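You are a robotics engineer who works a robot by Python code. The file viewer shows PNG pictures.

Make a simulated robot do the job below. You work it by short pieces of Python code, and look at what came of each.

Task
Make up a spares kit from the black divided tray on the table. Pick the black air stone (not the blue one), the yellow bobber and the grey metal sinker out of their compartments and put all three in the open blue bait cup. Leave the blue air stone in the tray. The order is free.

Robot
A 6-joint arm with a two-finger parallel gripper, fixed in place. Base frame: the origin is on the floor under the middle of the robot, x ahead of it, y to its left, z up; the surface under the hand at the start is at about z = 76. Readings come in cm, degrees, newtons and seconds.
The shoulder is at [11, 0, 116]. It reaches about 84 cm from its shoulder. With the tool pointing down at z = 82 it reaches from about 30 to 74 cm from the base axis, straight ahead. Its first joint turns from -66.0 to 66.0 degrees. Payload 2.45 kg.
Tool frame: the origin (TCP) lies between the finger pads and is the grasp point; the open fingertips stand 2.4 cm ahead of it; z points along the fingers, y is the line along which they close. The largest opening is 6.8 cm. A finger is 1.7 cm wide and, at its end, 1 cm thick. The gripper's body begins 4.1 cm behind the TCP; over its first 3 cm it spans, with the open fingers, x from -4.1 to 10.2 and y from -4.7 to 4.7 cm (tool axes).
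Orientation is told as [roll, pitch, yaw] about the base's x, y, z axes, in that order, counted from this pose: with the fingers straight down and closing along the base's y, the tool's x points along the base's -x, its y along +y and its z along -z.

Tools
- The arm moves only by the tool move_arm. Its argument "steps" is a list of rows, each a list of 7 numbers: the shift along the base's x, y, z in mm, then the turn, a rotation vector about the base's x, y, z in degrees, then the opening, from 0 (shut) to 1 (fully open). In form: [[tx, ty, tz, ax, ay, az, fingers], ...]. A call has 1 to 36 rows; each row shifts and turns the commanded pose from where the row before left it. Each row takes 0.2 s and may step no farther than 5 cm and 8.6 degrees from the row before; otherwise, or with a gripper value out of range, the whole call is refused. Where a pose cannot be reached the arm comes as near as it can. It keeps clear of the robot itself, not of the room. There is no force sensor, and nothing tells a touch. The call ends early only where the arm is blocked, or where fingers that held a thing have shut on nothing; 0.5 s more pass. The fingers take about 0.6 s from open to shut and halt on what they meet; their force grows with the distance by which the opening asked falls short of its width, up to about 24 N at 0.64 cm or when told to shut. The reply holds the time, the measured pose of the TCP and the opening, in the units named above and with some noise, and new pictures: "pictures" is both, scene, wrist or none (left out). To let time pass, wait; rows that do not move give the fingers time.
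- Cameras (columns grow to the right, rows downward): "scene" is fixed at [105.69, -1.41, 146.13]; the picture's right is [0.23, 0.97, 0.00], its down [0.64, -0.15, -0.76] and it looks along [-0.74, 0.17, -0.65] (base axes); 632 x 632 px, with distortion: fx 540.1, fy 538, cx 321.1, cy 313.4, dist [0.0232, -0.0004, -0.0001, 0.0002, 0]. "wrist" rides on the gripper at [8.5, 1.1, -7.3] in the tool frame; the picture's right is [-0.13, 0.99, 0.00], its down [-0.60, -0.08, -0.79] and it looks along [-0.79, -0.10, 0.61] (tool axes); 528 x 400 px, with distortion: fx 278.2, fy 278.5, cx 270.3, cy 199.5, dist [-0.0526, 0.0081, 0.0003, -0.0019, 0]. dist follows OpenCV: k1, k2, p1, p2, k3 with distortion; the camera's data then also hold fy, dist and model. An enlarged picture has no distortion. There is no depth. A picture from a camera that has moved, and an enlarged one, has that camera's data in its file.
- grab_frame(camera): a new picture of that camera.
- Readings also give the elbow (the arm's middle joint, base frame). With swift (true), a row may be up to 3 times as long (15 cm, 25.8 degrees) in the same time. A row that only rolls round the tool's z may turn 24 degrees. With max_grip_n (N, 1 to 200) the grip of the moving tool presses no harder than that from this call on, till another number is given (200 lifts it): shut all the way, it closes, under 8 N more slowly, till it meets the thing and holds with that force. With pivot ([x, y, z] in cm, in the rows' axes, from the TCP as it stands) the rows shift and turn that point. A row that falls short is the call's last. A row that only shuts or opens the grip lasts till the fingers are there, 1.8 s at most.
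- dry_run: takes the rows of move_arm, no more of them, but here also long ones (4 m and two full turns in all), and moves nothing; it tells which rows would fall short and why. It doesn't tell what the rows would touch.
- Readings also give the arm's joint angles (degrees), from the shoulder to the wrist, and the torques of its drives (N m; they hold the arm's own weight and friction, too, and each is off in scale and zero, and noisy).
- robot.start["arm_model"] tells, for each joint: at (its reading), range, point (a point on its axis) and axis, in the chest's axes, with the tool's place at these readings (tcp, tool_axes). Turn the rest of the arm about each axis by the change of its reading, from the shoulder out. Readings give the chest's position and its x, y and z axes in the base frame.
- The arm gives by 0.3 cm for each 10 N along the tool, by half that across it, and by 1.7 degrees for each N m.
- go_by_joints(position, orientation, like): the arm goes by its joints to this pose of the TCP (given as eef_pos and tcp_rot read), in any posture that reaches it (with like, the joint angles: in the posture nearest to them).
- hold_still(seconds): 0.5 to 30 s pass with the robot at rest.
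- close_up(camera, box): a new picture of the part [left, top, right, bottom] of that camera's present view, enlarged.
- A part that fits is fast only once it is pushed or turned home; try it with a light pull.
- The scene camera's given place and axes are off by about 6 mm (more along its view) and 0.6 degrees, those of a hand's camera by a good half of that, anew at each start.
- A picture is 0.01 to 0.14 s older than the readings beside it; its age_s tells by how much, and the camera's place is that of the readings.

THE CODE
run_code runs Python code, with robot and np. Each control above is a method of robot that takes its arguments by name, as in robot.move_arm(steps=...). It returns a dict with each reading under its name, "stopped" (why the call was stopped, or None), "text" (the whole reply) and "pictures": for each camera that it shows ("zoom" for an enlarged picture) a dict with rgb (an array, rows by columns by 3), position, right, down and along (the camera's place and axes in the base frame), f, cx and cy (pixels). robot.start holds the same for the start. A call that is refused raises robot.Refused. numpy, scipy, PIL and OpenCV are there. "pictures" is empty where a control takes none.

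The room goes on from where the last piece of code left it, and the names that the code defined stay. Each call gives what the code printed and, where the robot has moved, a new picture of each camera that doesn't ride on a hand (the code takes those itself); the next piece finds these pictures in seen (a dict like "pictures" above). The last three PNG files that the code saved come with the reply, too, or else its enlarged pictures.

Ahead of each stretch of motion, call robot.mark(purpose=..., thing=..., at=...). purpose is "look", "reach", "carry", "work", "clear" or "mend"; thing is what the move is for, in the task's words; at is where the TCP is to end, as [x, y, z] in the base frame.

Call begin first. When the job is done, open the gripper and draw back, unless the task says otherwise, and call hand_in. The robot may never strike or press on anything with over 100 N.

Request:
begin()

```text
The code runs in /workdir/runs/start0.
time: 0.0
eef_pos: [37.6, 47.25, 105.08]
tcp_rot: [0.0, 0.0, 0.0]
width: 6.79
joint angles: [-60.7, 41.6, 0.0, 79.0, 0.0, 59.4, 60.7]
joint torques: [-0.95, -11.97, -1.15, -5.1, 0.21, 0.0, 0.01]
elbow: [22.29, 20.27, 137.51]
chest position: [11.01, -0.08, 115.91]
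chest axes: [[1.0, 0.0, 0.0], [0.0, 1.0, 0.0], [0.0, 0.0, 1.0]]
at 0 s; pictures: scene
```

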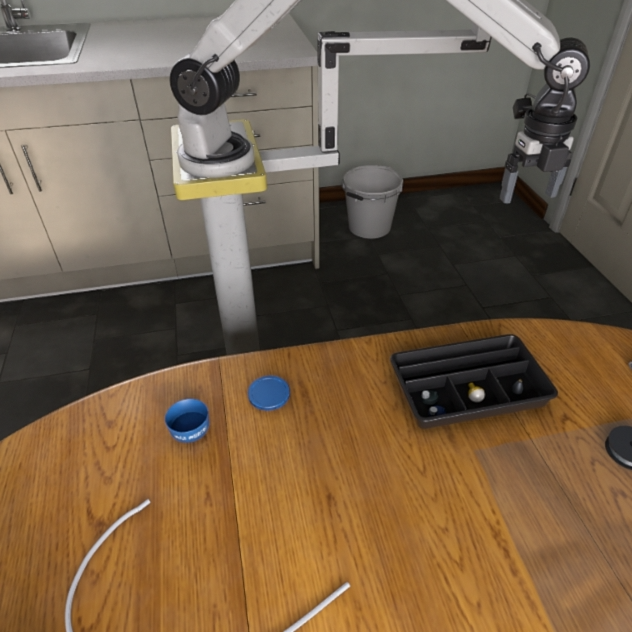

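```python
from PIL import Image
print(robot.start.keys())
print(robot.start['text'])
print(robot.start['arm_model'])
for k,v in robot.start['pictures'].items():
    print(k,{a:b for a,b in v.items() if a!='rgb'})
z1=robot.close_up(camera='scene',box=[385,310,565,450])
z2=robot.close_up(camera='scene',box=[150,360,300,460])
print(z1['text']); print({a:b for a,b in z1['pictures']['zoom'].items() if a!='rgb'}, z1['pictures']['zoom']['rgb'].shape)
w=robot.grab_frame(camera='wrist')
Image.fromarray(z1['pictures']['zoom']['rgb']).save('z1.png')
Image.fromarray(z2['pictures']['zoom']['rgb']).save('z2.png')
Image.fromarray(w['pictures']['wrist']['rgb']).save('w.png')
print({a:b for a,b in w['pictures']['wrist'].items() if a!='rgb'})
```

```text
dict_keys(['stopped', 'text', 'time', 'eef_pos', 'tcp_rot', 'width', 'joint angles', 'joint torques', 'elbow', 'chest position', 'chest axes', 'pictures', 'arm_model'])
time: 0.0
eef_pos: [37.6, 47.25, 105.08]
tcp_rot: [0.0, 0.0, 0.0]
width: 6.79
joint angles: [-60.7, 41.6, 0.0, 79.0, 0.0, 59.4, 60.7]
joint torques: [-0.95, -11.97, -1.15, -5.1, 0.21, 0.0, 0.01]
elbow: [22.29, 20.27, 137.51]
chest position: [11.01, -0.08, 115.91]
chest axes: [[1.0, 0.0, 0.0], [0.0, 1.0, 0.0], [0.0, 0.0, 1.0]]
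{'at': [-60.71, 41.62, 0.0, 78.97, -0.01, 59.41, 60.71], 'range': [[-64.0, 64.0], [-18.0, 155.0], [0.0, 0.0], [2.0, 147.0], [-164.0, 164.0], [-115.0, 115.0], [-172.0, 172.0]], 'point': [[0.0, 0.0, -11.8], [0.0, 0.0, 0.0], [3.09, 5.51, 7.11], [11.34, 20.22, 21.78], [16.68, 29.74, 18.66], [26.51, 47.26, 6.78], [26.51, 47.26, 0.18]], 'axis': [[0.0, 0.0, -1.0], [-0.8722, 0.4892, 0.0], [0.0, 0.0, 0.0], [-0.8722, 0.4892, 0.0], [0.4211, 0.7508, -0.5089], [-0.8722, 0.4891, -0.0001], [0.0001, -0.0001, -1.0]], 'slides': [False, False, False, False, False, False, False], 'tcp': [26.51, 47.26, -10.92], 'tool_axes': [[-1.0, -0.0001, -0.0001], [-0.0001, 1.0, -0.0001], [0.0001, -0.0001, -1.0]]}
scene {'position': array([105.69,  -1.41, 146.13]), 'right': array([0.2257, 0.9742, 0.    ]), 'down': array([ 0.6357, -0.1473, -0.7577]), 'along': array([-0.7382,  0.171 , -0.6526]), 'f': 540.1, 'cx': 321.1, 'cy': 313.4, 'fy': 538.0, 'dist': array([ 0.0232, -0.0004, -0.0001,  0.0002,  0.    ]), 'model': 'radial', 'age_s': 0.087}
wrist {'position': array([ 28.99,  48.36, 112.57]), 'right': array([1.293e-01, 9.916e-01, 2.000e-04]), 'down': array([ 0.6043, -0.0791,  0.7928]), 'along': array([ 0.7861, -0.1024, -0.6095]), 'f': 278.2, 'cx': 270.3, 'cy': 199.5, 'fy': 278.5, 'dist': array([-0.0526,  0.0081,  0.0003, -0.0019,  0.    ]), 'model': 'radial', 'age_s': 0.027}
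3.53 times; it has an f, cx and cy of its own
{'position': array([105.69,  -1.41, 146.13]), 'right': array([0.2257, 0.9742, 0.    ]), 'down': array([ 0.6357, -0.1473, -0.7577]), 'along': array([-0.7382,  0.171 , -0.6526]), 'f': 1907.4, 'cx': -225.3, 'cy': 80.2, 'age_s': 0.087} (632, 632, 3)
{'position': array([ 28.99,  48.36, 112.57]), 'right': array([1.293e-01, 9.916e-01, 2.000e-04]), 'down': array([ 0.6043, -0.0791,  0.7928]), 'along': array([ 0.7861, -0.1024, -0.6095]), 'f': 278.2, 'cx': 270.3, 'cy': 199.5, 'fy': 278.5, 'dist': array([-0.0526,  0.0081,  0.0003, -0.0019,  0.    ]), 'model': 'radial', 'age_s': 0.027}
at 0 s; pictures: z1.png, z2.png, w.png
```

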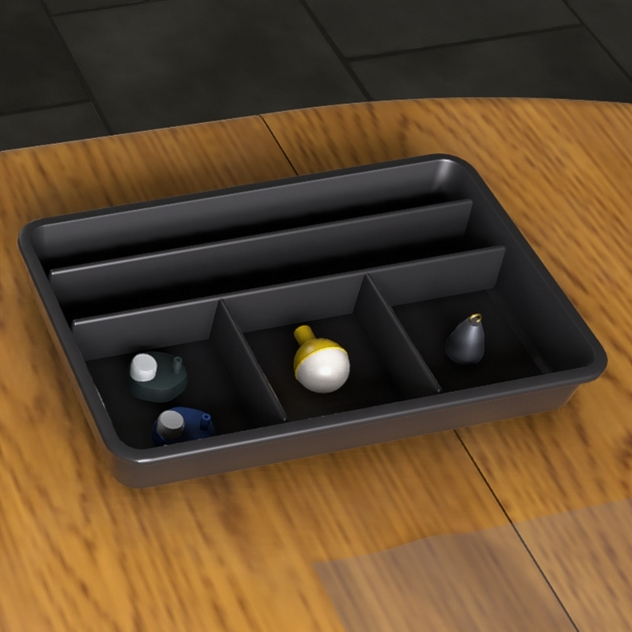

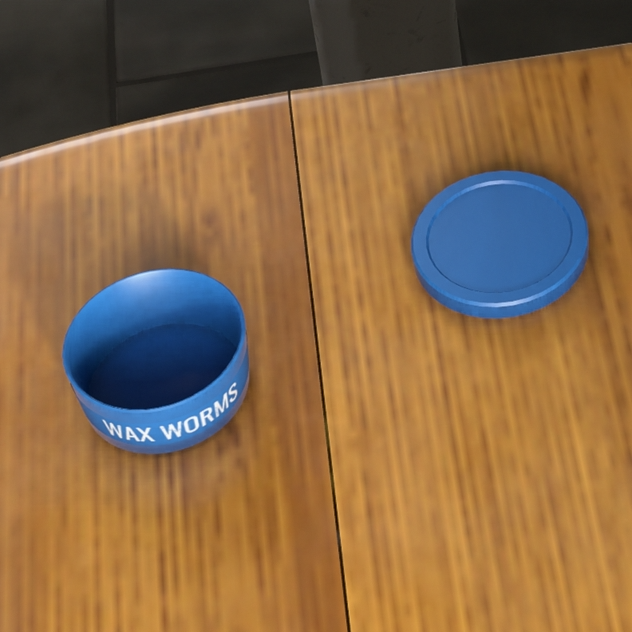

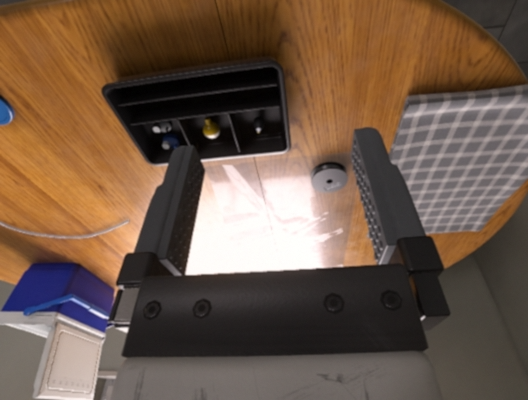

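```python
import cv2
def save(p,name,gamma=1.0,scale=1):
    a=p['rgb'].astype(float)/255
    a=(a**gamma*255).astype(np.uint8)
    im=Image.fromarray(a)
    if scale!=1: im=im.resize((int(im.width*scale),int(im.height*scale)),Image.LANCZOS)
    im.save(name)
def zoom(cam,box):
    return robot.close_up(camera=cam,box=box)['pictures']['zoom']
def ray(p,u,v):
    fy=p.get('fy',p['f'])
    if 'dist' in p and p['dist'] is not None:
        K=np.array([[p['f'],0,p['cx']],[0,fy,p['cy']],[0,0,1]])
        x,y=cv2.undistortPoints(np.array([[[u,v]]],float),K,np.array(p['dist'],float))[0,0]
    else:
        x=(u-p['cx'])/p['f'];y=(v-p['cy'])/fy
    d=np.array(p['along'])+x*np.array(p['right'])+y*np.array(p['down'])
    return np.array(p['position'],float),d/np.linalg.norm(d)
def onz(p,u,v,z):
    o,d=ray(p,u,v);return o+d*(z-o[2])/d[2]
def proj(p,X):
    X=np.atleast_2d(np.array(X,float))-p['position']
    c=np.stack([X@p['right'],X@p['down'],X@p['along']],1)
    fy=p.get('fy',p['f'])
    K=np.array([[p['f'],0,p['cx']],[0,fy,p['cy']],[0,0,1]])
    d=np.array(p.get('dist',np.zeros(5)),float)
    return cv2.projectPoints(c,np.zeros(3),np.zeros(3),K,d)[0][:,0]
def tri(*obs):
    A=np.zeros((3,3));b=np.zeros(3);rs=[]
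    for p,u,v in obs:
        o,d=ray(p,u,v);M=np.eye(3)-np.outer(d,d);A+=M;b+=M@o;rs.append((o,M))
    X=np.linalg.solve(A,b)
    return X,[round(float(np.linalg.norm(M@(X-o))),2) for o,M in rs]
sA=zoom('scene',[400,345,505,450]); save(sA,'a.png',0.6,1.5)
sB=zoom('scene',[460,330,565,435]); save(sB,'b.png',0.6,1.5)
wA=zoom('wrist',[95,40,305,190]); save(wA,'c.png',0.6,2)
print(wA['rgb'].shape)
```

```text
(399, 528, 3)
at 0 s; pictures: a.png, b.png, c.png
```

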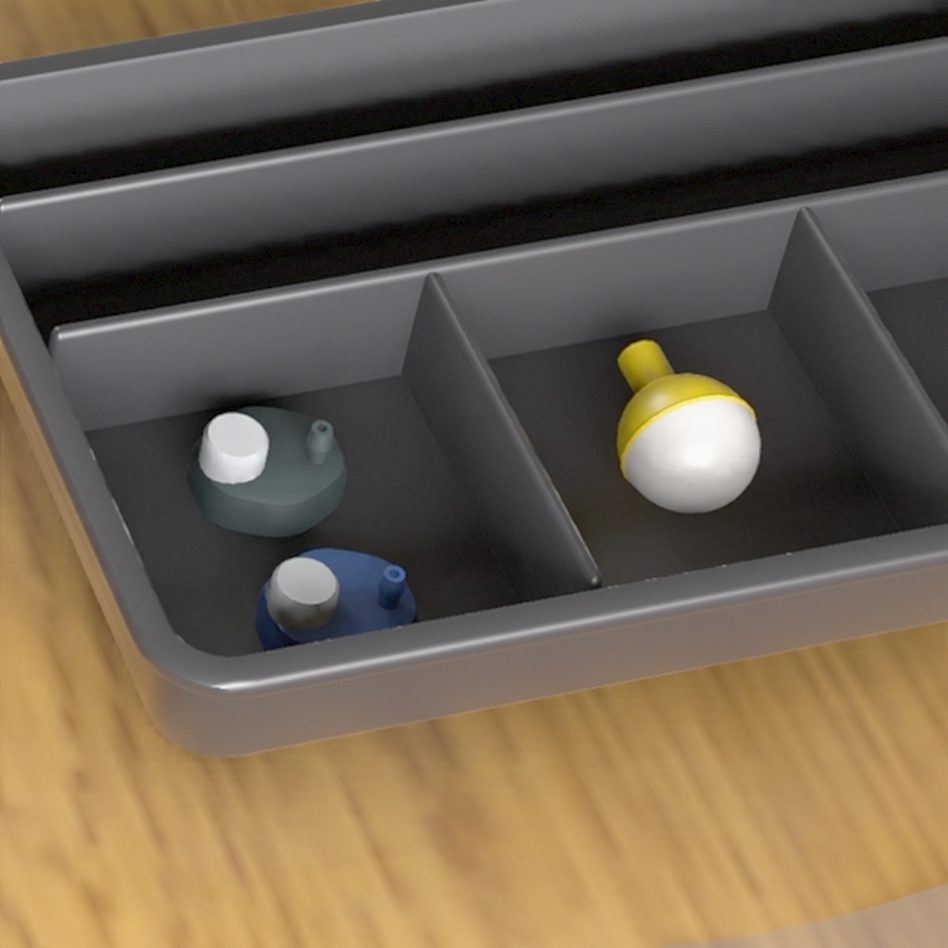

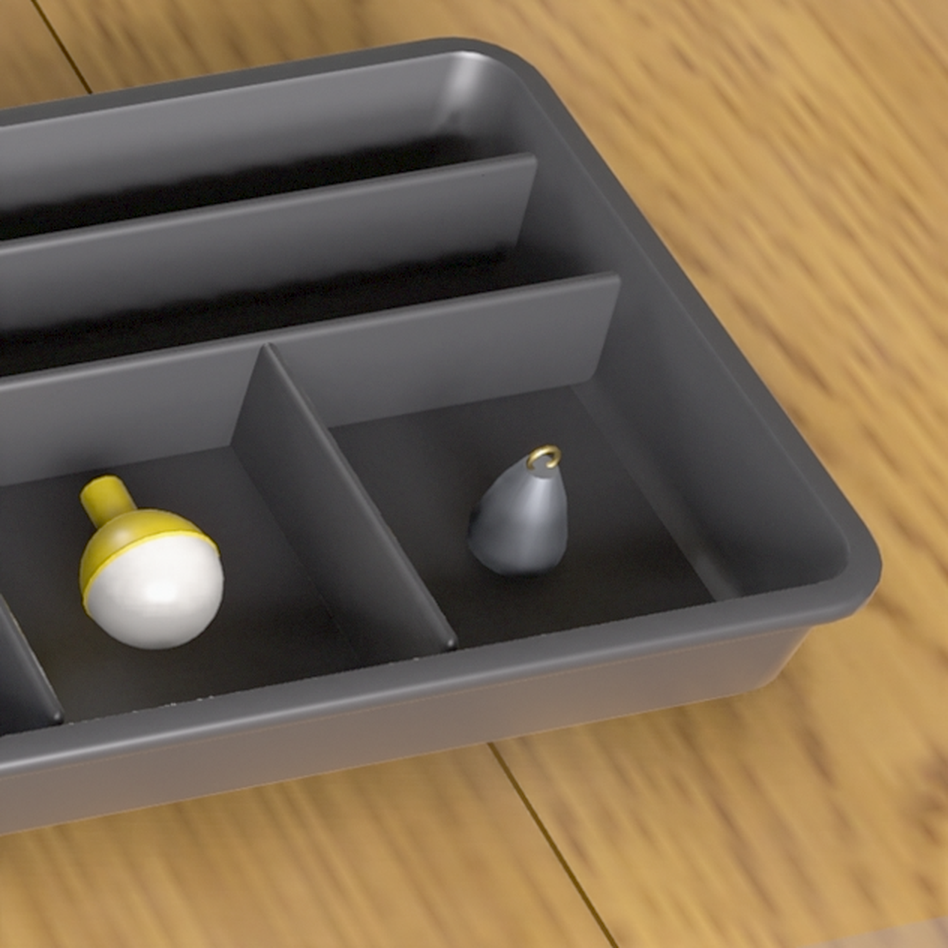

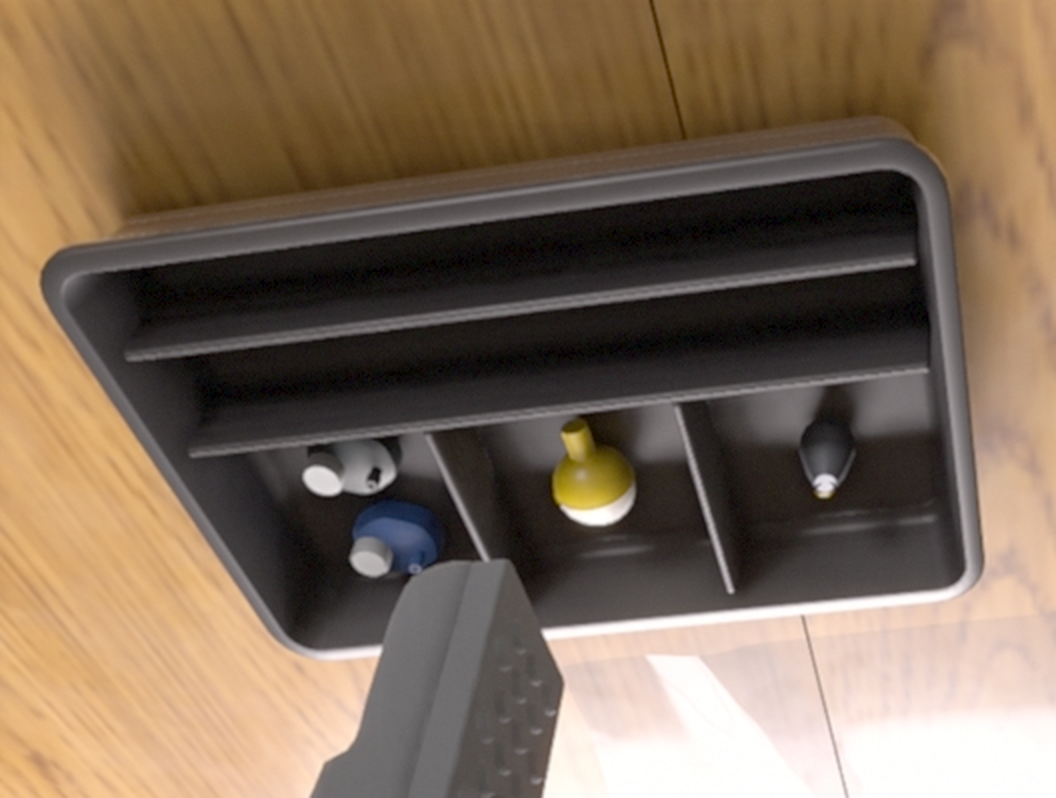

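```python
np.set_printoptions(precision=2,suppress=True)
def A(u,v):return (sA,u/1.5,v/1.5)
def B(u,v):return (sB,u/1.5,v/1.5)
def C(u,v):return (wA,u/2,v/2)
pts={'div1 back top':(A(433,274),C(430,435)),
'div2 back top':(A(806,209),C(677,405)),
'div2 front top':(B(452,645),C(731,591)),
'long2 left':(A(56,331),C(191,455)),
'long2 right':(B(616,274),C(927,369)),
'long1 left':(A(2,203),C(127,359)),
'long1 right':(B(534,156),C(913,262)),
'bobber c':(A(689,443),C(594,484)),
'bobber stem':(A(638,350),C(574,426)),
'black stone top':(A(236,434),C(322,478)),
'black nozzle':(A(322,426),C(371,484)),
'blue stone top':(A(303,580),C(370,560)),
'blue nozzle':(A(394,573),C(416,569)),
'sinker ring':(B(544,458),C(824,493)),
}
for k,v in pts.items(): print(k,*tri(*v))
wB=zoom('wrist',[135,95,235,170]); save(wB,'a.png',0.6,2)
wC=zoom('wrist',[200,90,300,165]); save(wC,'b.png',0.6,2)
sC=zoom('scene',[135,370,240,475]); save(sC,'c.png',0.8,1.5)
```

```text
div1 back top [51.07 32.58 80.21] [0.1, 0.1]
div2 back top [51.07 39.88 80.2 ] [0.2, 0.2]
div2 front top [58.28 39.82 80.01] [0.21, 0.21]
long2 left [50.82 25.42 80.19] [0.06, 0.06]
long2 right [50.88 46.98 80.2 ] [0.27, 0.27]
long1 left [47.62 25.47 80.26] [0.1, 0.1]
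long1 right [47.7  46.97 80.28] [0.29, 0.29]
bobber c [54.62 36.19 78.59] [0.19, 0.19]
bobber stem [52.4  36.24 78.67] [0.17, 0.17]
black stone top [52.93 28.15 79.05] [0.11, 0.11]
black nozzle [53.23 29.64 79.21] [0.13, 0.13]
blue stone top [56.3  28.13 78.95] [0.09, 0.09]
blue nozzle [56.67 29.61 79.19] [0.11, 0.11]
sinker ring [54.73 43.46 80.1 ] [0.23, 0.23]
at 0 s; pictures: a.png, b.png, c.png
```

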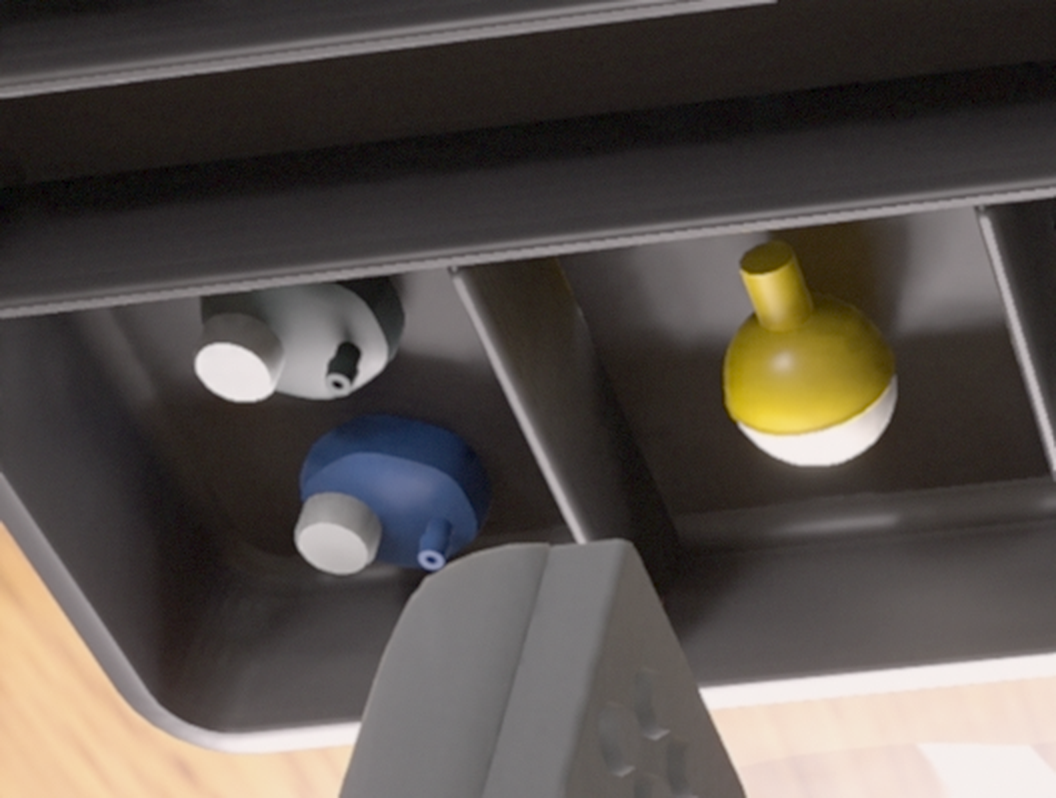

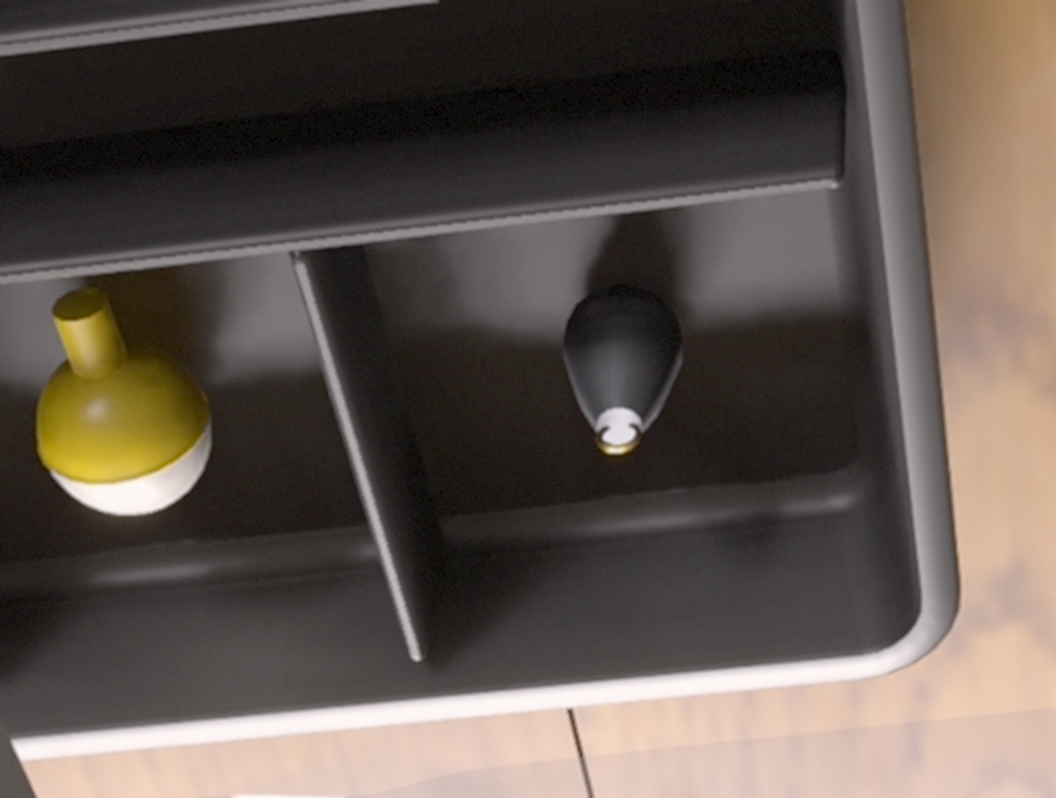

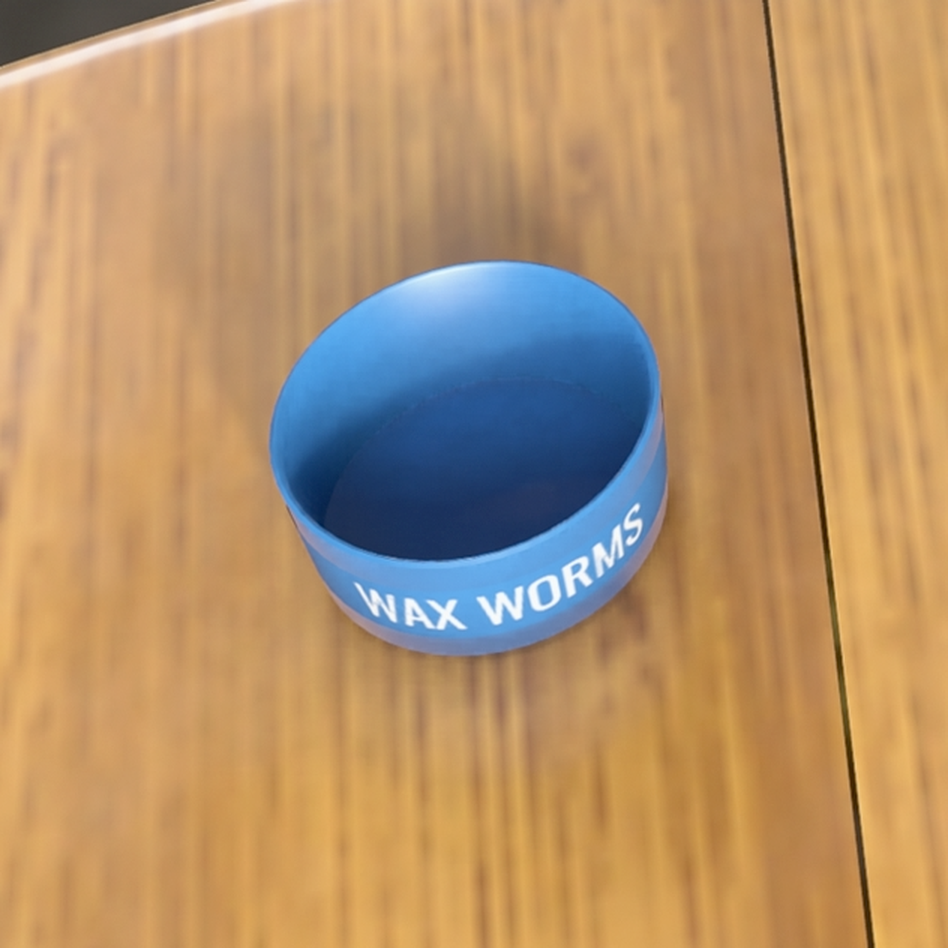

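```python
from scipy.optimize import least_squares
def circ(P):
    P=np.array(P)[:,:2]
    r=least_squares(lambda q:np.linalg.norm(P-q[:2],axis=1)-q[2],[*P.mean(0),3]);return r.x,np.abs(r.fun).max()
rim=[(270,447),(285,386),(330,326),(400,281),(490,261),(570,272),(630,311),(661,385),(645,443),(600,498),(530,543),(420,566),(340,548),(290,505)]
bot=[(325,590),(370,635),(420,653),(465,656),(530,645),(590,615),(640,570),(665,520)]
inb=[(325,515),(345,465),(400,415),(460,386),(520,377),(580,388),(625,420)]
for z in (76,76.5,77):
    print('bot',z,circ([onz(sC,u/1.5,v/1.5,z) for u,v in bot]),circ([onz(sC,u/1.5,v/1.5,z+.2) for u,v in inb]))
for z in (79.5,80,80.5,81):
    print('rim',z,circ([onz(sC,u/1.5,v/1.5,z) for u,v in rim]))
sG=zoom('scene',[480,105,590,215]); save(sG,'a.png',0.7,1.5)
wL=zoom('wrist',[60,130,270,290]); save(wL,'b.png',0.7,2)
wR=zoom('wrist',[290,115,500,275]); save(wR,'c.png',0.7,2)
```

```text
bot 76 (array([48.66, -9.76,  3.12]), np.float64(0.01587432735731209)) (array([48.73, -9.78,  2.86]), np.float64(0.04107303517560634))
bot 76.5 (array([49.07, -9.7 ,  3.1 ]), np.float64(0.01576114948492613)) (array([49.13, -9.72,  2.84]), np.float64(0.04077936269406912))
bot 77 (array([49.48, -9.64,  3.08]), np.float64(0.015647971618680145)) (array([49.54, -9.66,  2.82]), np.float64(0.040485690194423274))
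rim 79.5 (array([49.24, -9.68,  3.28]), np.float64(0.0422509873751955))
rim 80 (array([49.66, -9.62,  3.26]), np.float64(0.04193393056753525))
rim 80.5 (array([50.08, -9.55,  3.24]), np.float64(0.041616873767158946))
rim 81 (array([50.51, -9.49,  3.21]), np.float64(0.04129981699111873))
at 0 s; pictures: a.png, b.png, c.png
```

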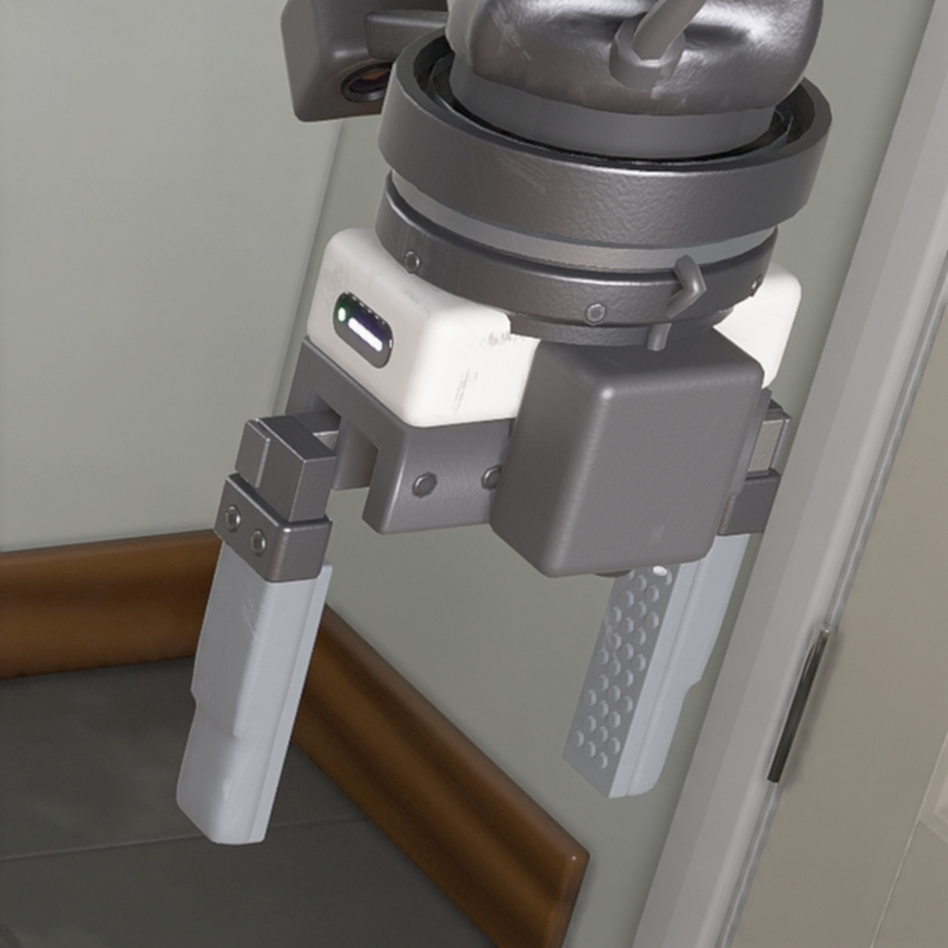

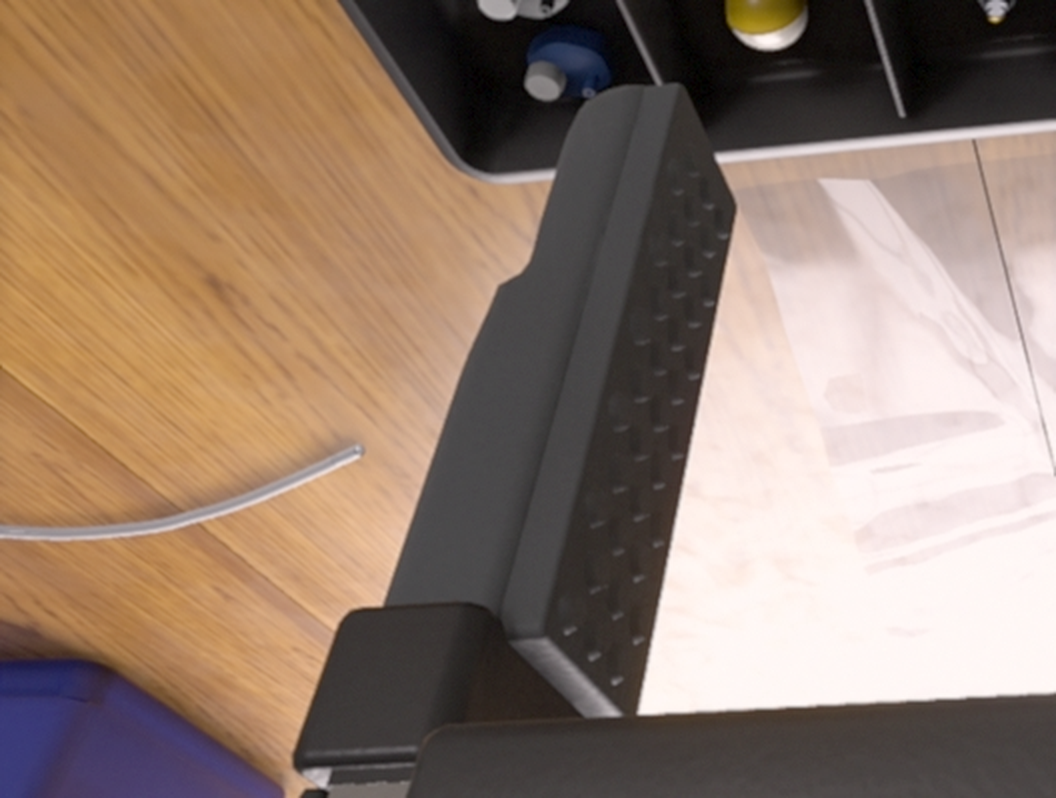

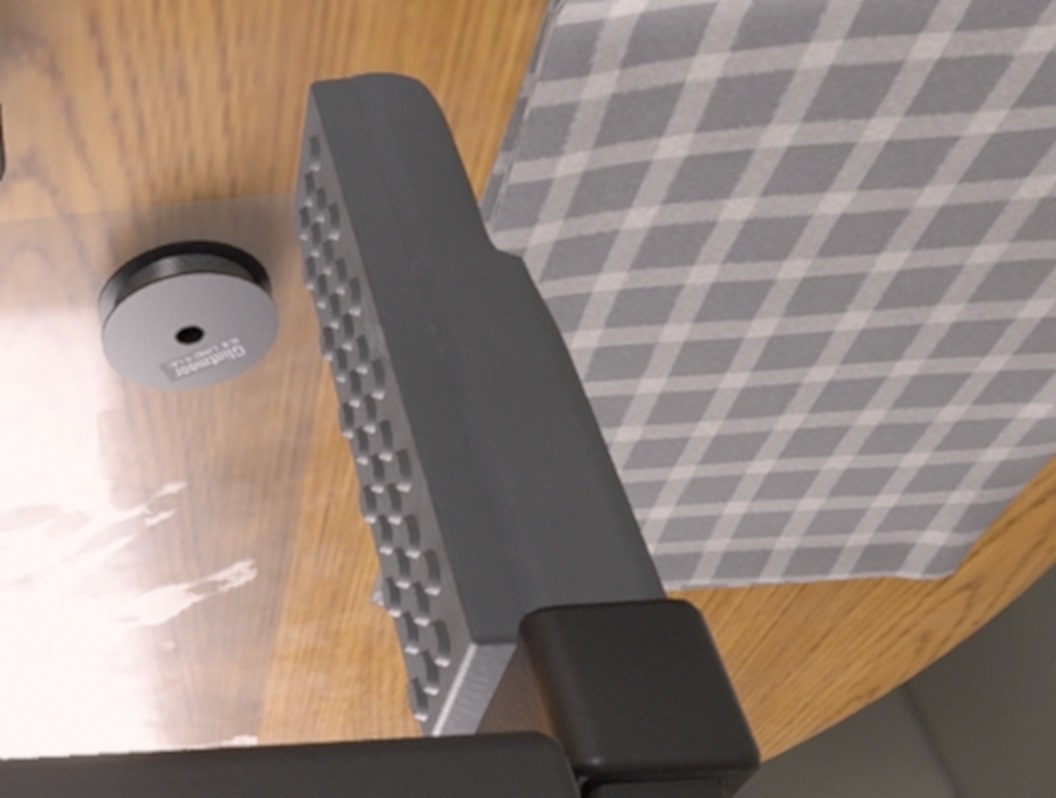

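```python
from scipy.spatial.transform import Rotation as Rot
R0=np.diag([-1.,1,-1])
def toolR(rpy): return Rot.from_euler('xyz',rpy,degrees=True).as_matrix()@R0
rs=[robot.grab_frame(camera='wrist') for i in range(3)]
print(rs[0].keys(), rs[0]['text'])
for r in rs: print(r['pictures']['wrist']['position'])
tcp=np.array([37.52,47.22,105.05])
for nm,p,sc,L in (('wL',wL,2,[((.85,-3.4,2.4),(680,85)),((-.85,-3.4,2.4),(736,205))]),('wR',wR,2,[((.85,3.4,2.4),(313,83)),((-.85,3.4,2.4),(293,208))]),('sG',sG,1.5,[((-.85,-3.4,2.4),(265,838)),((-.85,3.4,2.4),(610,797)),((.85,3.4,2.4),(563,760))])):
    print(nm,p['f']*sc,p['position'])
    for t,uv in L:
        X=tcp+R0@np.array(t)
        o,d=ray(p,uv[0]/sc,uv[1]/sc)
        print(t,uv,proj(p,X)*sc, 'miss',(o+d*((X-o)@d))-X)
print(tri((wL,736/2,205/2),(sG,265/1.5,838/1.5)),tri((wR,293/2,208/2),(sG,610/1.5,797/1.5)),tri((wR,313/2,83/2),(sG,563/1.5,760/1.5)))
```

```text
dict_keys(['stopped', 'text', 'taken', 'pictures']) taken
[ 28.99  48.36 112.57]
[ 28.99  48.36 112.57]
[ 28.99  48.36 112.57]
wL 1348.4 [ 28.99  48.36 112.57]
(0.85, -3.4, 2.4) (680, 85) [[675.74  39.  ]] miss [ 0.32 -0.02  0.27]
(-0.85, -3.4, 2.4) (736, 205) [[733.4  168.39]] miss [ 0.26 -0.02  0.27]
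wR 1332.0 [ 28.99  48.36 112.57]
(0.85, 3.4, 2.4) (313, 83) [[268.64  39.83]] miss [0.27 0.36 0.32]
(-0.85, 3.4, 2.4) (293, 208) [[254.03 182.33]] miss [0.16 0.35 0.25]
sG 4660.65 [105.69  -1.41 146.13]
(-0.85, -3.4, 2.4) (265, 838) [[207.87 897.82]] miss [-0.06  0.91  1.08]
(-0.85, 3.4, 2.4) (610, 797) [[541.92 856.14]] miss [0.08 1.01 1.14]
(0.85, 3.4, 2.4) (563, 760) [[494.59 812.4 ]] miss [0.15 1.03 1.05]
(array([ 38.1 ,  44.45, 103.68]), [0.36, 0.36]) (array([ 38.29,  51.25, 103.54]), [0.48, 0.48]) (array([ 36.77,  51.23, 103.55]), [0.43, 0.43])
at 0 s; pictures: none, as the robot has not moved
```

```python
def meta(p): return {k:v for k,v in p.items() if k!='rgb'}
def corr(p,d):
    Rc=np.stack([p['right'],p['down'],p['along']],1)
    U,_,Vt=np.linalg.svd(Rc);Rc=U@Vt
    R2=Rc@Rot.from_rotvec(np.radians(d[3:6])).as_matrix()
    q=dict(p);q['position']=np.array(p['position'])+Rc@d[:3]
    q['right'],q['down'],q['along']=R2.T
    return q
OBS=[]  # (cam, pic, name, u, v, sigma_cm)
def add(cam,p,sc,name,u,v,s=0.04): OBS.append((cam,p,name,(u+.5)/sc-.5,(v+.5)/sc-.5,s))
for k,(a,c) in pts.items():
    add('s',a[0],1.5,k,a[1]*1.5,a[2]*1.5,0.06)
    if k in('long2 left','long1 left','long1 right'): add('w',c[0],2,k,c[1]*2,c[2]*2,0.1)
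for k,uv in {'div1 back top':(455,270),'div2 back top':(982,208),'bobber c':(810,379),'black stone top':(236,372),'black nozzle':(338,383),'blue stone top':(333,546),'blue nozzle':(432,559)}.items(): add('w',wB,2,k,*uv,0.06)
for k,uv in {'div2 front top':(417,657),'long2 right':(835,183),'sinker ring':(618,437)}.items(): add('w',wC,2,k,*uv,0.06)
OBS=[o for o in OBS if o[2]!='bobber stem']
FIN=[('w',wL,2,(.85,-1),(680,85)),('w',wL,2,(-.85,-1),(736,205)),('w',wR,2,(.85,1),(313,83)),('w',wR,2,(-.85,1),(293,212)),
('s',sG,1.5,(-.85,-1),(265,838)),('s',sG,1.5,(-.85,1),(610,797)),('s',sG,1.5,(.85,1),(563,760))]
FIN=[f+(np.array([37.52,47.25,105.1]),R0,6.8) for f in FIN]
def bundle(verbose=True):
    names=sorted({o[2] for o in OBS}); names=[n for n in names if sum(o[2]==n for o in OBS)>1]
    X0=[tri(*[(o[1],o[3],o[4]) for o in OBS if o[2]==n])[0] for n in names]
    def res(q):
        D={'s':q[:6],'w':q[6:12]};g=q[12];P=dict(zip(names,q[13:].reshape(-1,3)))
        r=[q[:3]/[.5,.5,.8],q[3:6]/.5,q[6:9]/[.3,.3,.45],q[9:12]/.3,[(g-.05)/.05]]
        cache={}
        def cp(c,p):
            if id(p) not in cache: cache[id(p)]=corr(p,D[c])
            return cache[id(p)]
        for c,p,n,u,v,s in OBS:
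            if n not in P: continue
            o,d=ray(cp(c,p),u,v);r.append(np.cross(P[n]-o,d)/s)
        for c,p,sc,(tx,sg),(u,v),T,R,wd in FIN:
            X=T+R@np.array([tx,sg*(wd/2+g),2.4])
            o,d=ray(cp(c,p),(u+.5)/sc-.5,(v+.5)/sc-.5);r.append(np.cross(X-o,d)/(.05 if c=='w' else .08))
        return np.concatenate(r)
    s=least_squares(res,np.r_[np.zeros(13),np.ravel(X0)])
    cov=np.linalg.inv(s.jac.T@s.jac);sd=np.sqrt(np.diag(cov))
    q=s.x;P=dict(zip(names,q[13:].reshape(-1,3)))
    if verbose:
        print('cost',s.cost,'scene',q[:6],'wrist',q[6:12],'g',q[12])
        for i,n in enumerate(names):print(n,P[n],sd[13+3*i:16+3*i])
    return {'s':q[:6],'w':q[6:12]},P
D,P=bundle()
print('floor corner under div1', [ (z,onz(corr(sA,D['s']),403/1.5,374/1.5,z)) for z in (76,76.3,76.6)])
```

```text
cost 6.415301080475958 scene [-0.2   0.36  0.23 -0.47 -0.39 -0.32] wrist [-0.14 -0.37  0.24  0.03 -0.12  0.07] g 0.09164083461708702
black nozzle [53.5  28.99 78.2 ] [0.2  0.18 0.23]
black stone top [53.22 27.49 78.04] [0.2  0.19 0.24]
blue nozzle [56.92 28.98 78.19] [0.21 0.19 0.24]
blue stone top [56.6  27.46 78.02] [0.22 0.19 0.24]
bobber c [54.82 35.63 77.56] [0.19 0.16 0.23]
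div1 back top [51.23 31.92 79.12] [0.18 0.16 0.22]
div2 back top [51.21 39.32 79.12] [0.17 0.14 0.21]
div2 front top [58.48 39.3  79.07] [0.21 0.15 0.22]
long1 left [47.83 24.74 79.15] [0.19 0.2  0.24]
long1 right [47.8  46.49 79.2 ] [0.15 0.13 0.22]
long2 left [51.05 24.7  79.12] [0.2  0.2  0.24]
long2 right [51.02 46.49 79.19] [0.16 0.13 0.21]
sinker ring [54.82 43.02 79.03] [0.18 0.14 0.21]
floor corner under div1 [(76, array([50.93, 31.96, 76.  ])), (76.3, array([51.17, 31.81, 76.3 ])), (76.6, array([51.41, 31.67, 76.6 ]))]
at 0 s; pictures: none, as the robot has not moved
```

```python
ST={'pos':np.array([37.52,47.25,105.1]),'yaw':0.,'w':6.8}
def plan(way,yaw=None,w=None,vmax=4.4,acc=1.3,rad=3.0,yspan=(0,1),wspan=(0,1)):
    p=[ST['pos'].copy()]+[np.array(x,float) for x in way]
    dense=[p[0]]
    for i in range(1,len(p)-1):
        a,b,c=p[i-1],p[i],p[i+1];la,lc=np.linalg.norm(b-a),np.linalg.norm(c-b)
        r=rad[i-1] if np.ndim(rad) else rad
        ra,rc=(r if np.ndim(r) else (r,r))
        ra=min(ra,la*(1 if i==1 else .5));rc=min(rc,lc*(1 if i==len(p)-2 else .5))
        s,e=b+(a-b)/la*ra,b+(c-b)/lc*rc
        for t in np.linspace(0,1,25): dense.append((1-t)**2*s+2*t*(1-t)*b+t*t*e)
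    dense.append(p[-1]);dense=np.array(dense)
    S=np.r_[0,np.cumsum(np.linalg.norm(np.diff(dense,axis=0),axis=1))];L=S[-1]
    n=1
    while True:
        k=np.arange(n);v=np.minimum(np.minimum((k+.5)*acc,(n-k-.5)*acc),vmax)
        if v.sum()>=L:break
        n+=1
    s=np.r_[0,np.cumsum(v)]/v.sum()
    X=np.stack([np.interp(s*L,S,dense[:,j]) for j in range(3)],1)
    yaw=ST['yaw'] if yaw is None else yaw; w=ST['w'] if w is None else w
    f=lambda sp:np.clip((s-sp[0])/(sp[1]-sp[0]),0,1)
    Y=ST['yaw']+(yaw-ST['yaw'])*f(yspan);W=ST['w']+(w-ST['w'])*f(wspan)
    rows=[[*map(float,(X[i+1]-X[i])*10),0.,0.,float(Y[i+1]-Y[i]),float(np.clip(W[i+1]/6.8,0,1))] for i in range(n)]
    return rows,{'pos':X[-1],'yaw':yaw,'w':w},X
def show(r): print(r['time'],r['eef_pos'],r['tcp_rot'],'width',r['width'],'stopped',r['stopped'],'tq',r['joint torques'])
def go(way,pictures='wrist',**k):
    rows,new,X=plan(way,**k)
    r=robot.move_arm(steps=rows,pictures=pictures);ST.update(new);print('cmd',ST,len(rows));show(r);return r
def grip(w,n=None,pictures='wrist'):
    k={} if n is None else {'max_grip_n':n}
    r=robot.move_arm(steps=[[0,0,0,0,0,0,w/6.8]],pictures=pictures,**k);ST['w']=w;show(r);return r
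way=[[54.8,43.0,92],[54.8,43.0,86.5]]
rows,_,X=plan(way,w=3.4,rad=[(10,5)])
print(robot.dry_run(steps=rows+[[0,0,-75,0,0,0,.5]])['text'])
robot.mark(purpose='reach',thing='grey metal sinker',at=[54.8,43.0,79.0])
r=go(way,w=3.4,rad=[(10,5)])
p1=r['pictures']['wrist'];print(meta(p1));save(p1,'a.png',0.6,2)
w1A=zoom('wrist',[180,0,380,150]);save(w1A,'b.png',0.6,2)
w1B=zoom('wrist',[0,20,200,170]);save(w1B,'c.png',0.6,2)
```

```text
every row is in reach
cmd {'pos': array([54.8, 43. , 86.5]), 'yaw': 0.0, 'w': 3.4} 10
2.4 [54.63, 42.81, 86.48] [0.1, -0.1, 0.0] width 3.37 stopped None tq [-0.89, -14.21, -1.14, -4.97, 0.13, -0.03, 0.06]
{'position': array([46.17, 43.88, 94.07]), 'right': array([0.13, 0.99, 0.  ]), 'down': array([ 0.6 , -0.08,  0.79]), 'along': array([ 0.79, -0.1 , -0.61]), 'f': 278.2, 'cx': 270.3, 'cy': 199.5, 'fy': 278.5, 'dist': array([-0.05,  0.01,  0.  , -0.  ,  0.  ]), 'model': 'radial', 'age_s': 0.037}
at 2 s; pictures: scene, a.png, b.png, c.png
```

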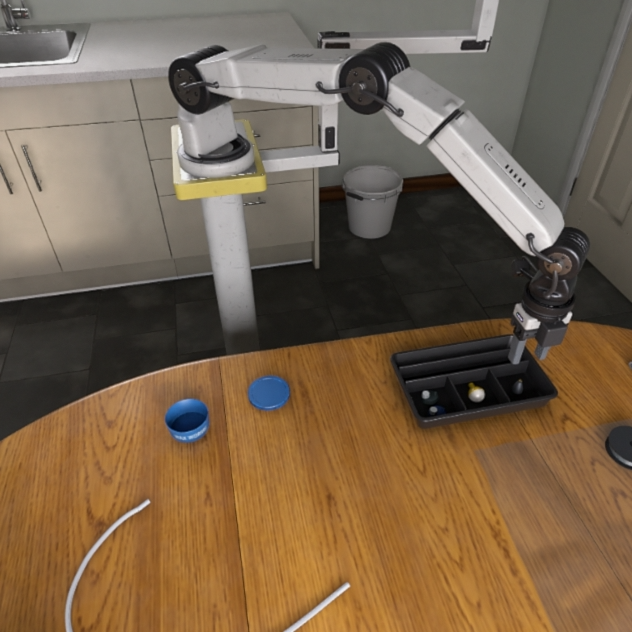

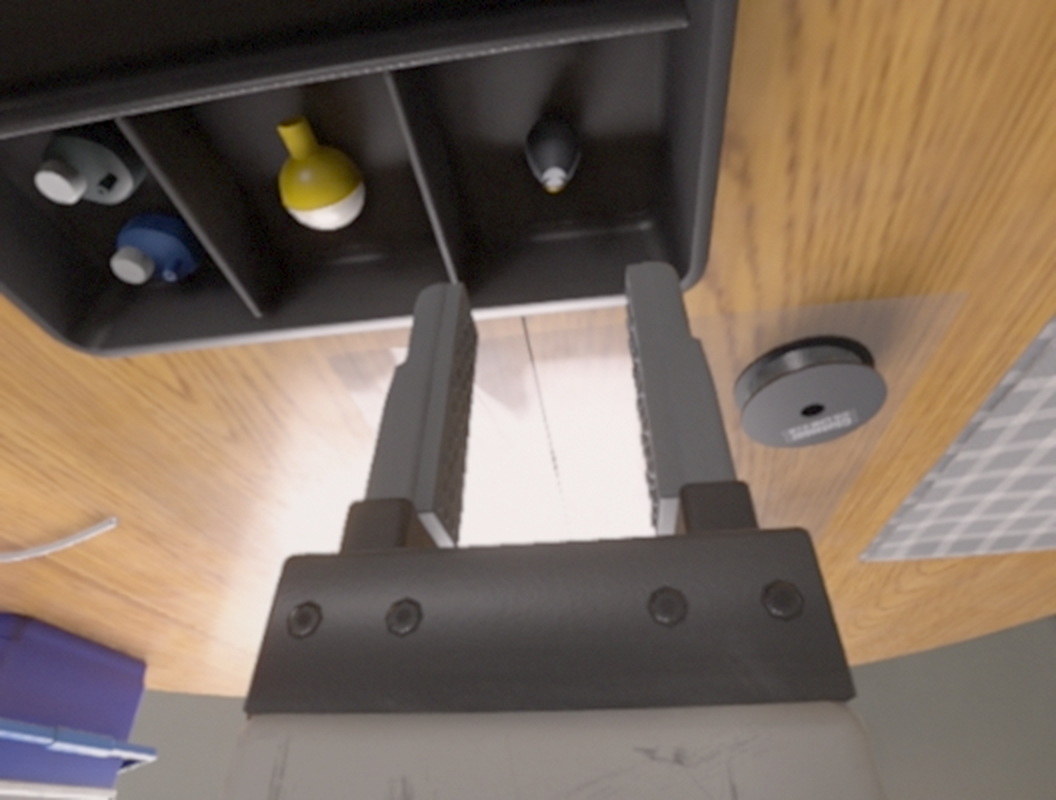

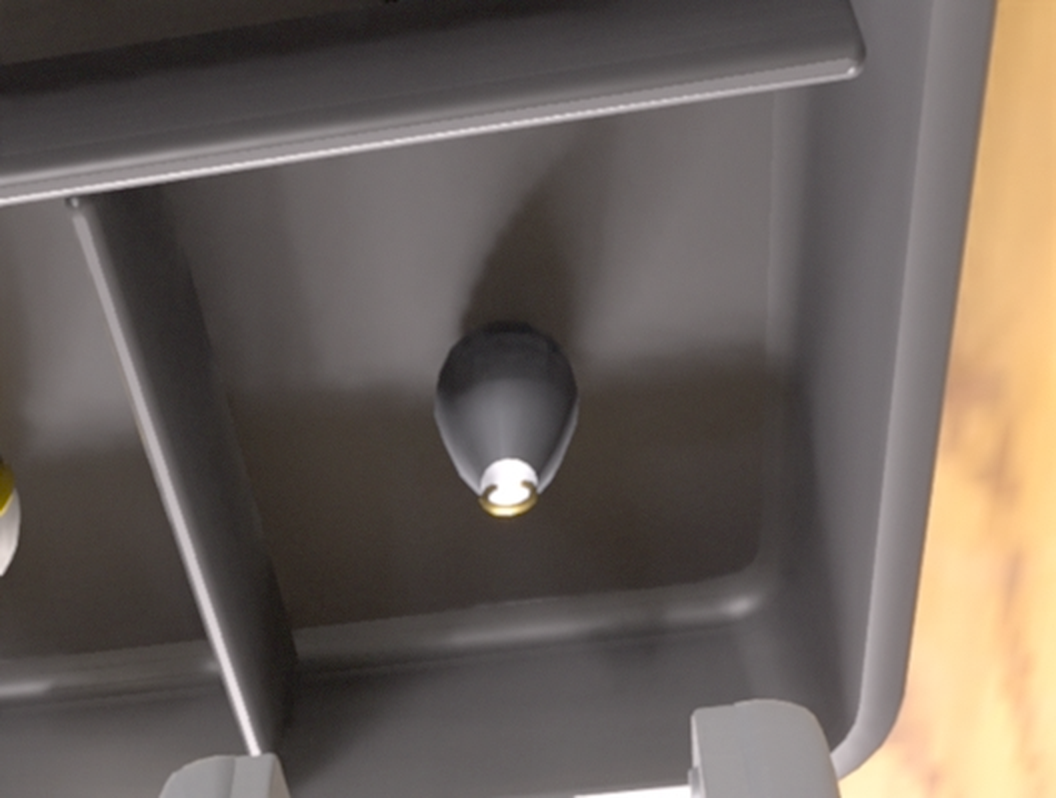

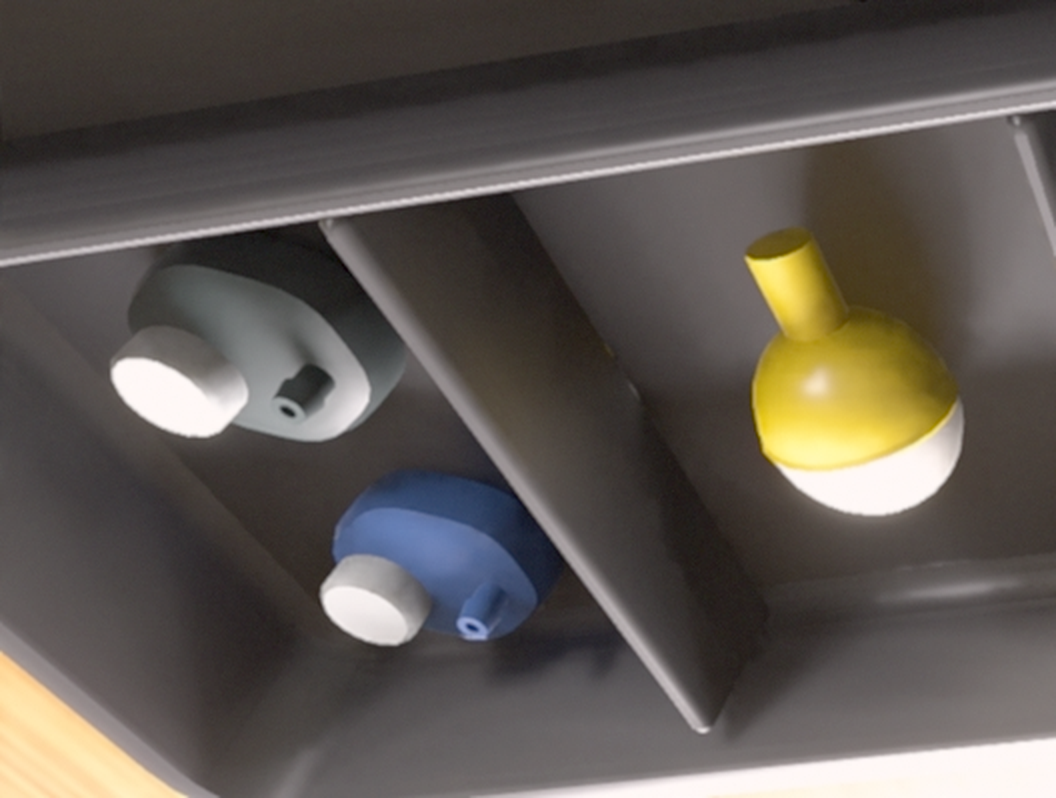

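```python
s1=zoom('scene',[470,305,575,410]);save(s1,'a.png',0.6,1.5)
print(w1A['position'],w1B['position'])
for k,uv in {'div2 back top':(74,202),'long2 right':(856,70),'sinker ring':(508,497)}.items(): add('w',w1A,2,k,*uv,0.05)
for k,uv in {'div1 back top':(328,226),'black stone top':(166,398),'black nozzle':(289,409),'blue stone top':(366,616),'blue nozzle':(472,627),'bobber c':(858,411)}.items(): add('w',w1B,2,k,*uv,0.04)
add('w',w1B,2,'div1 front top',702,727,.05);add('s',sA,1.5,'div1 front top',595,581,.06)
D,P=bundle()
```

```text
[46.17 43.88 94.07] [46.17 43.88 94.07]
cost 7.530119664003897 scene [-0.27  0.34  0.2  -0.5  -0.34 -0.34] wrist [-0.13 -0.42  0.24 -0.18 -0.16  0.02] g 0.09155595468424334
black nozzle [53.59 28.96 78.27] [0.09 0.09 0.12]
black stone top [53.32 27.45 78.12] [0.09 0.1  0.12]
blue nozzle [57.01 28.94 78.28] [0.1  0.09 0.12]
blue stone top [56.72 27.41 78.12] [0.1  0.1  0.12]
bobber c [54.9  35.58 77.64] [0.09 0.07 0.12]
div1 back top [51.32 31.88 79.19] [0.08 0.08 0.12]
div1 front top [58.54 31.86 79.14] [0.11 0.09 0.12]
div2 back top [51.3  39.28 79.19] [0.08 0.06 0.12]
div2 front top [58.57 39.26 79.15] [0.1  0.07 0.12]
long1 left [47.92 24.71 79.22] [0.11 0.11 0.15]
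long1 right [47.88 46.46 79.25] [0.1  0.08 0.13]
long2 left [51.15 24.67 79.2 ] [0.12 0.11 0.15]
long2 right [51.12 46.46 79.27] [0.08 0.05 0.11]
sinker ring [54.9  42.98 79.09] [0.09 0.05 0.11]
at 2 s; pictures: a.png
```

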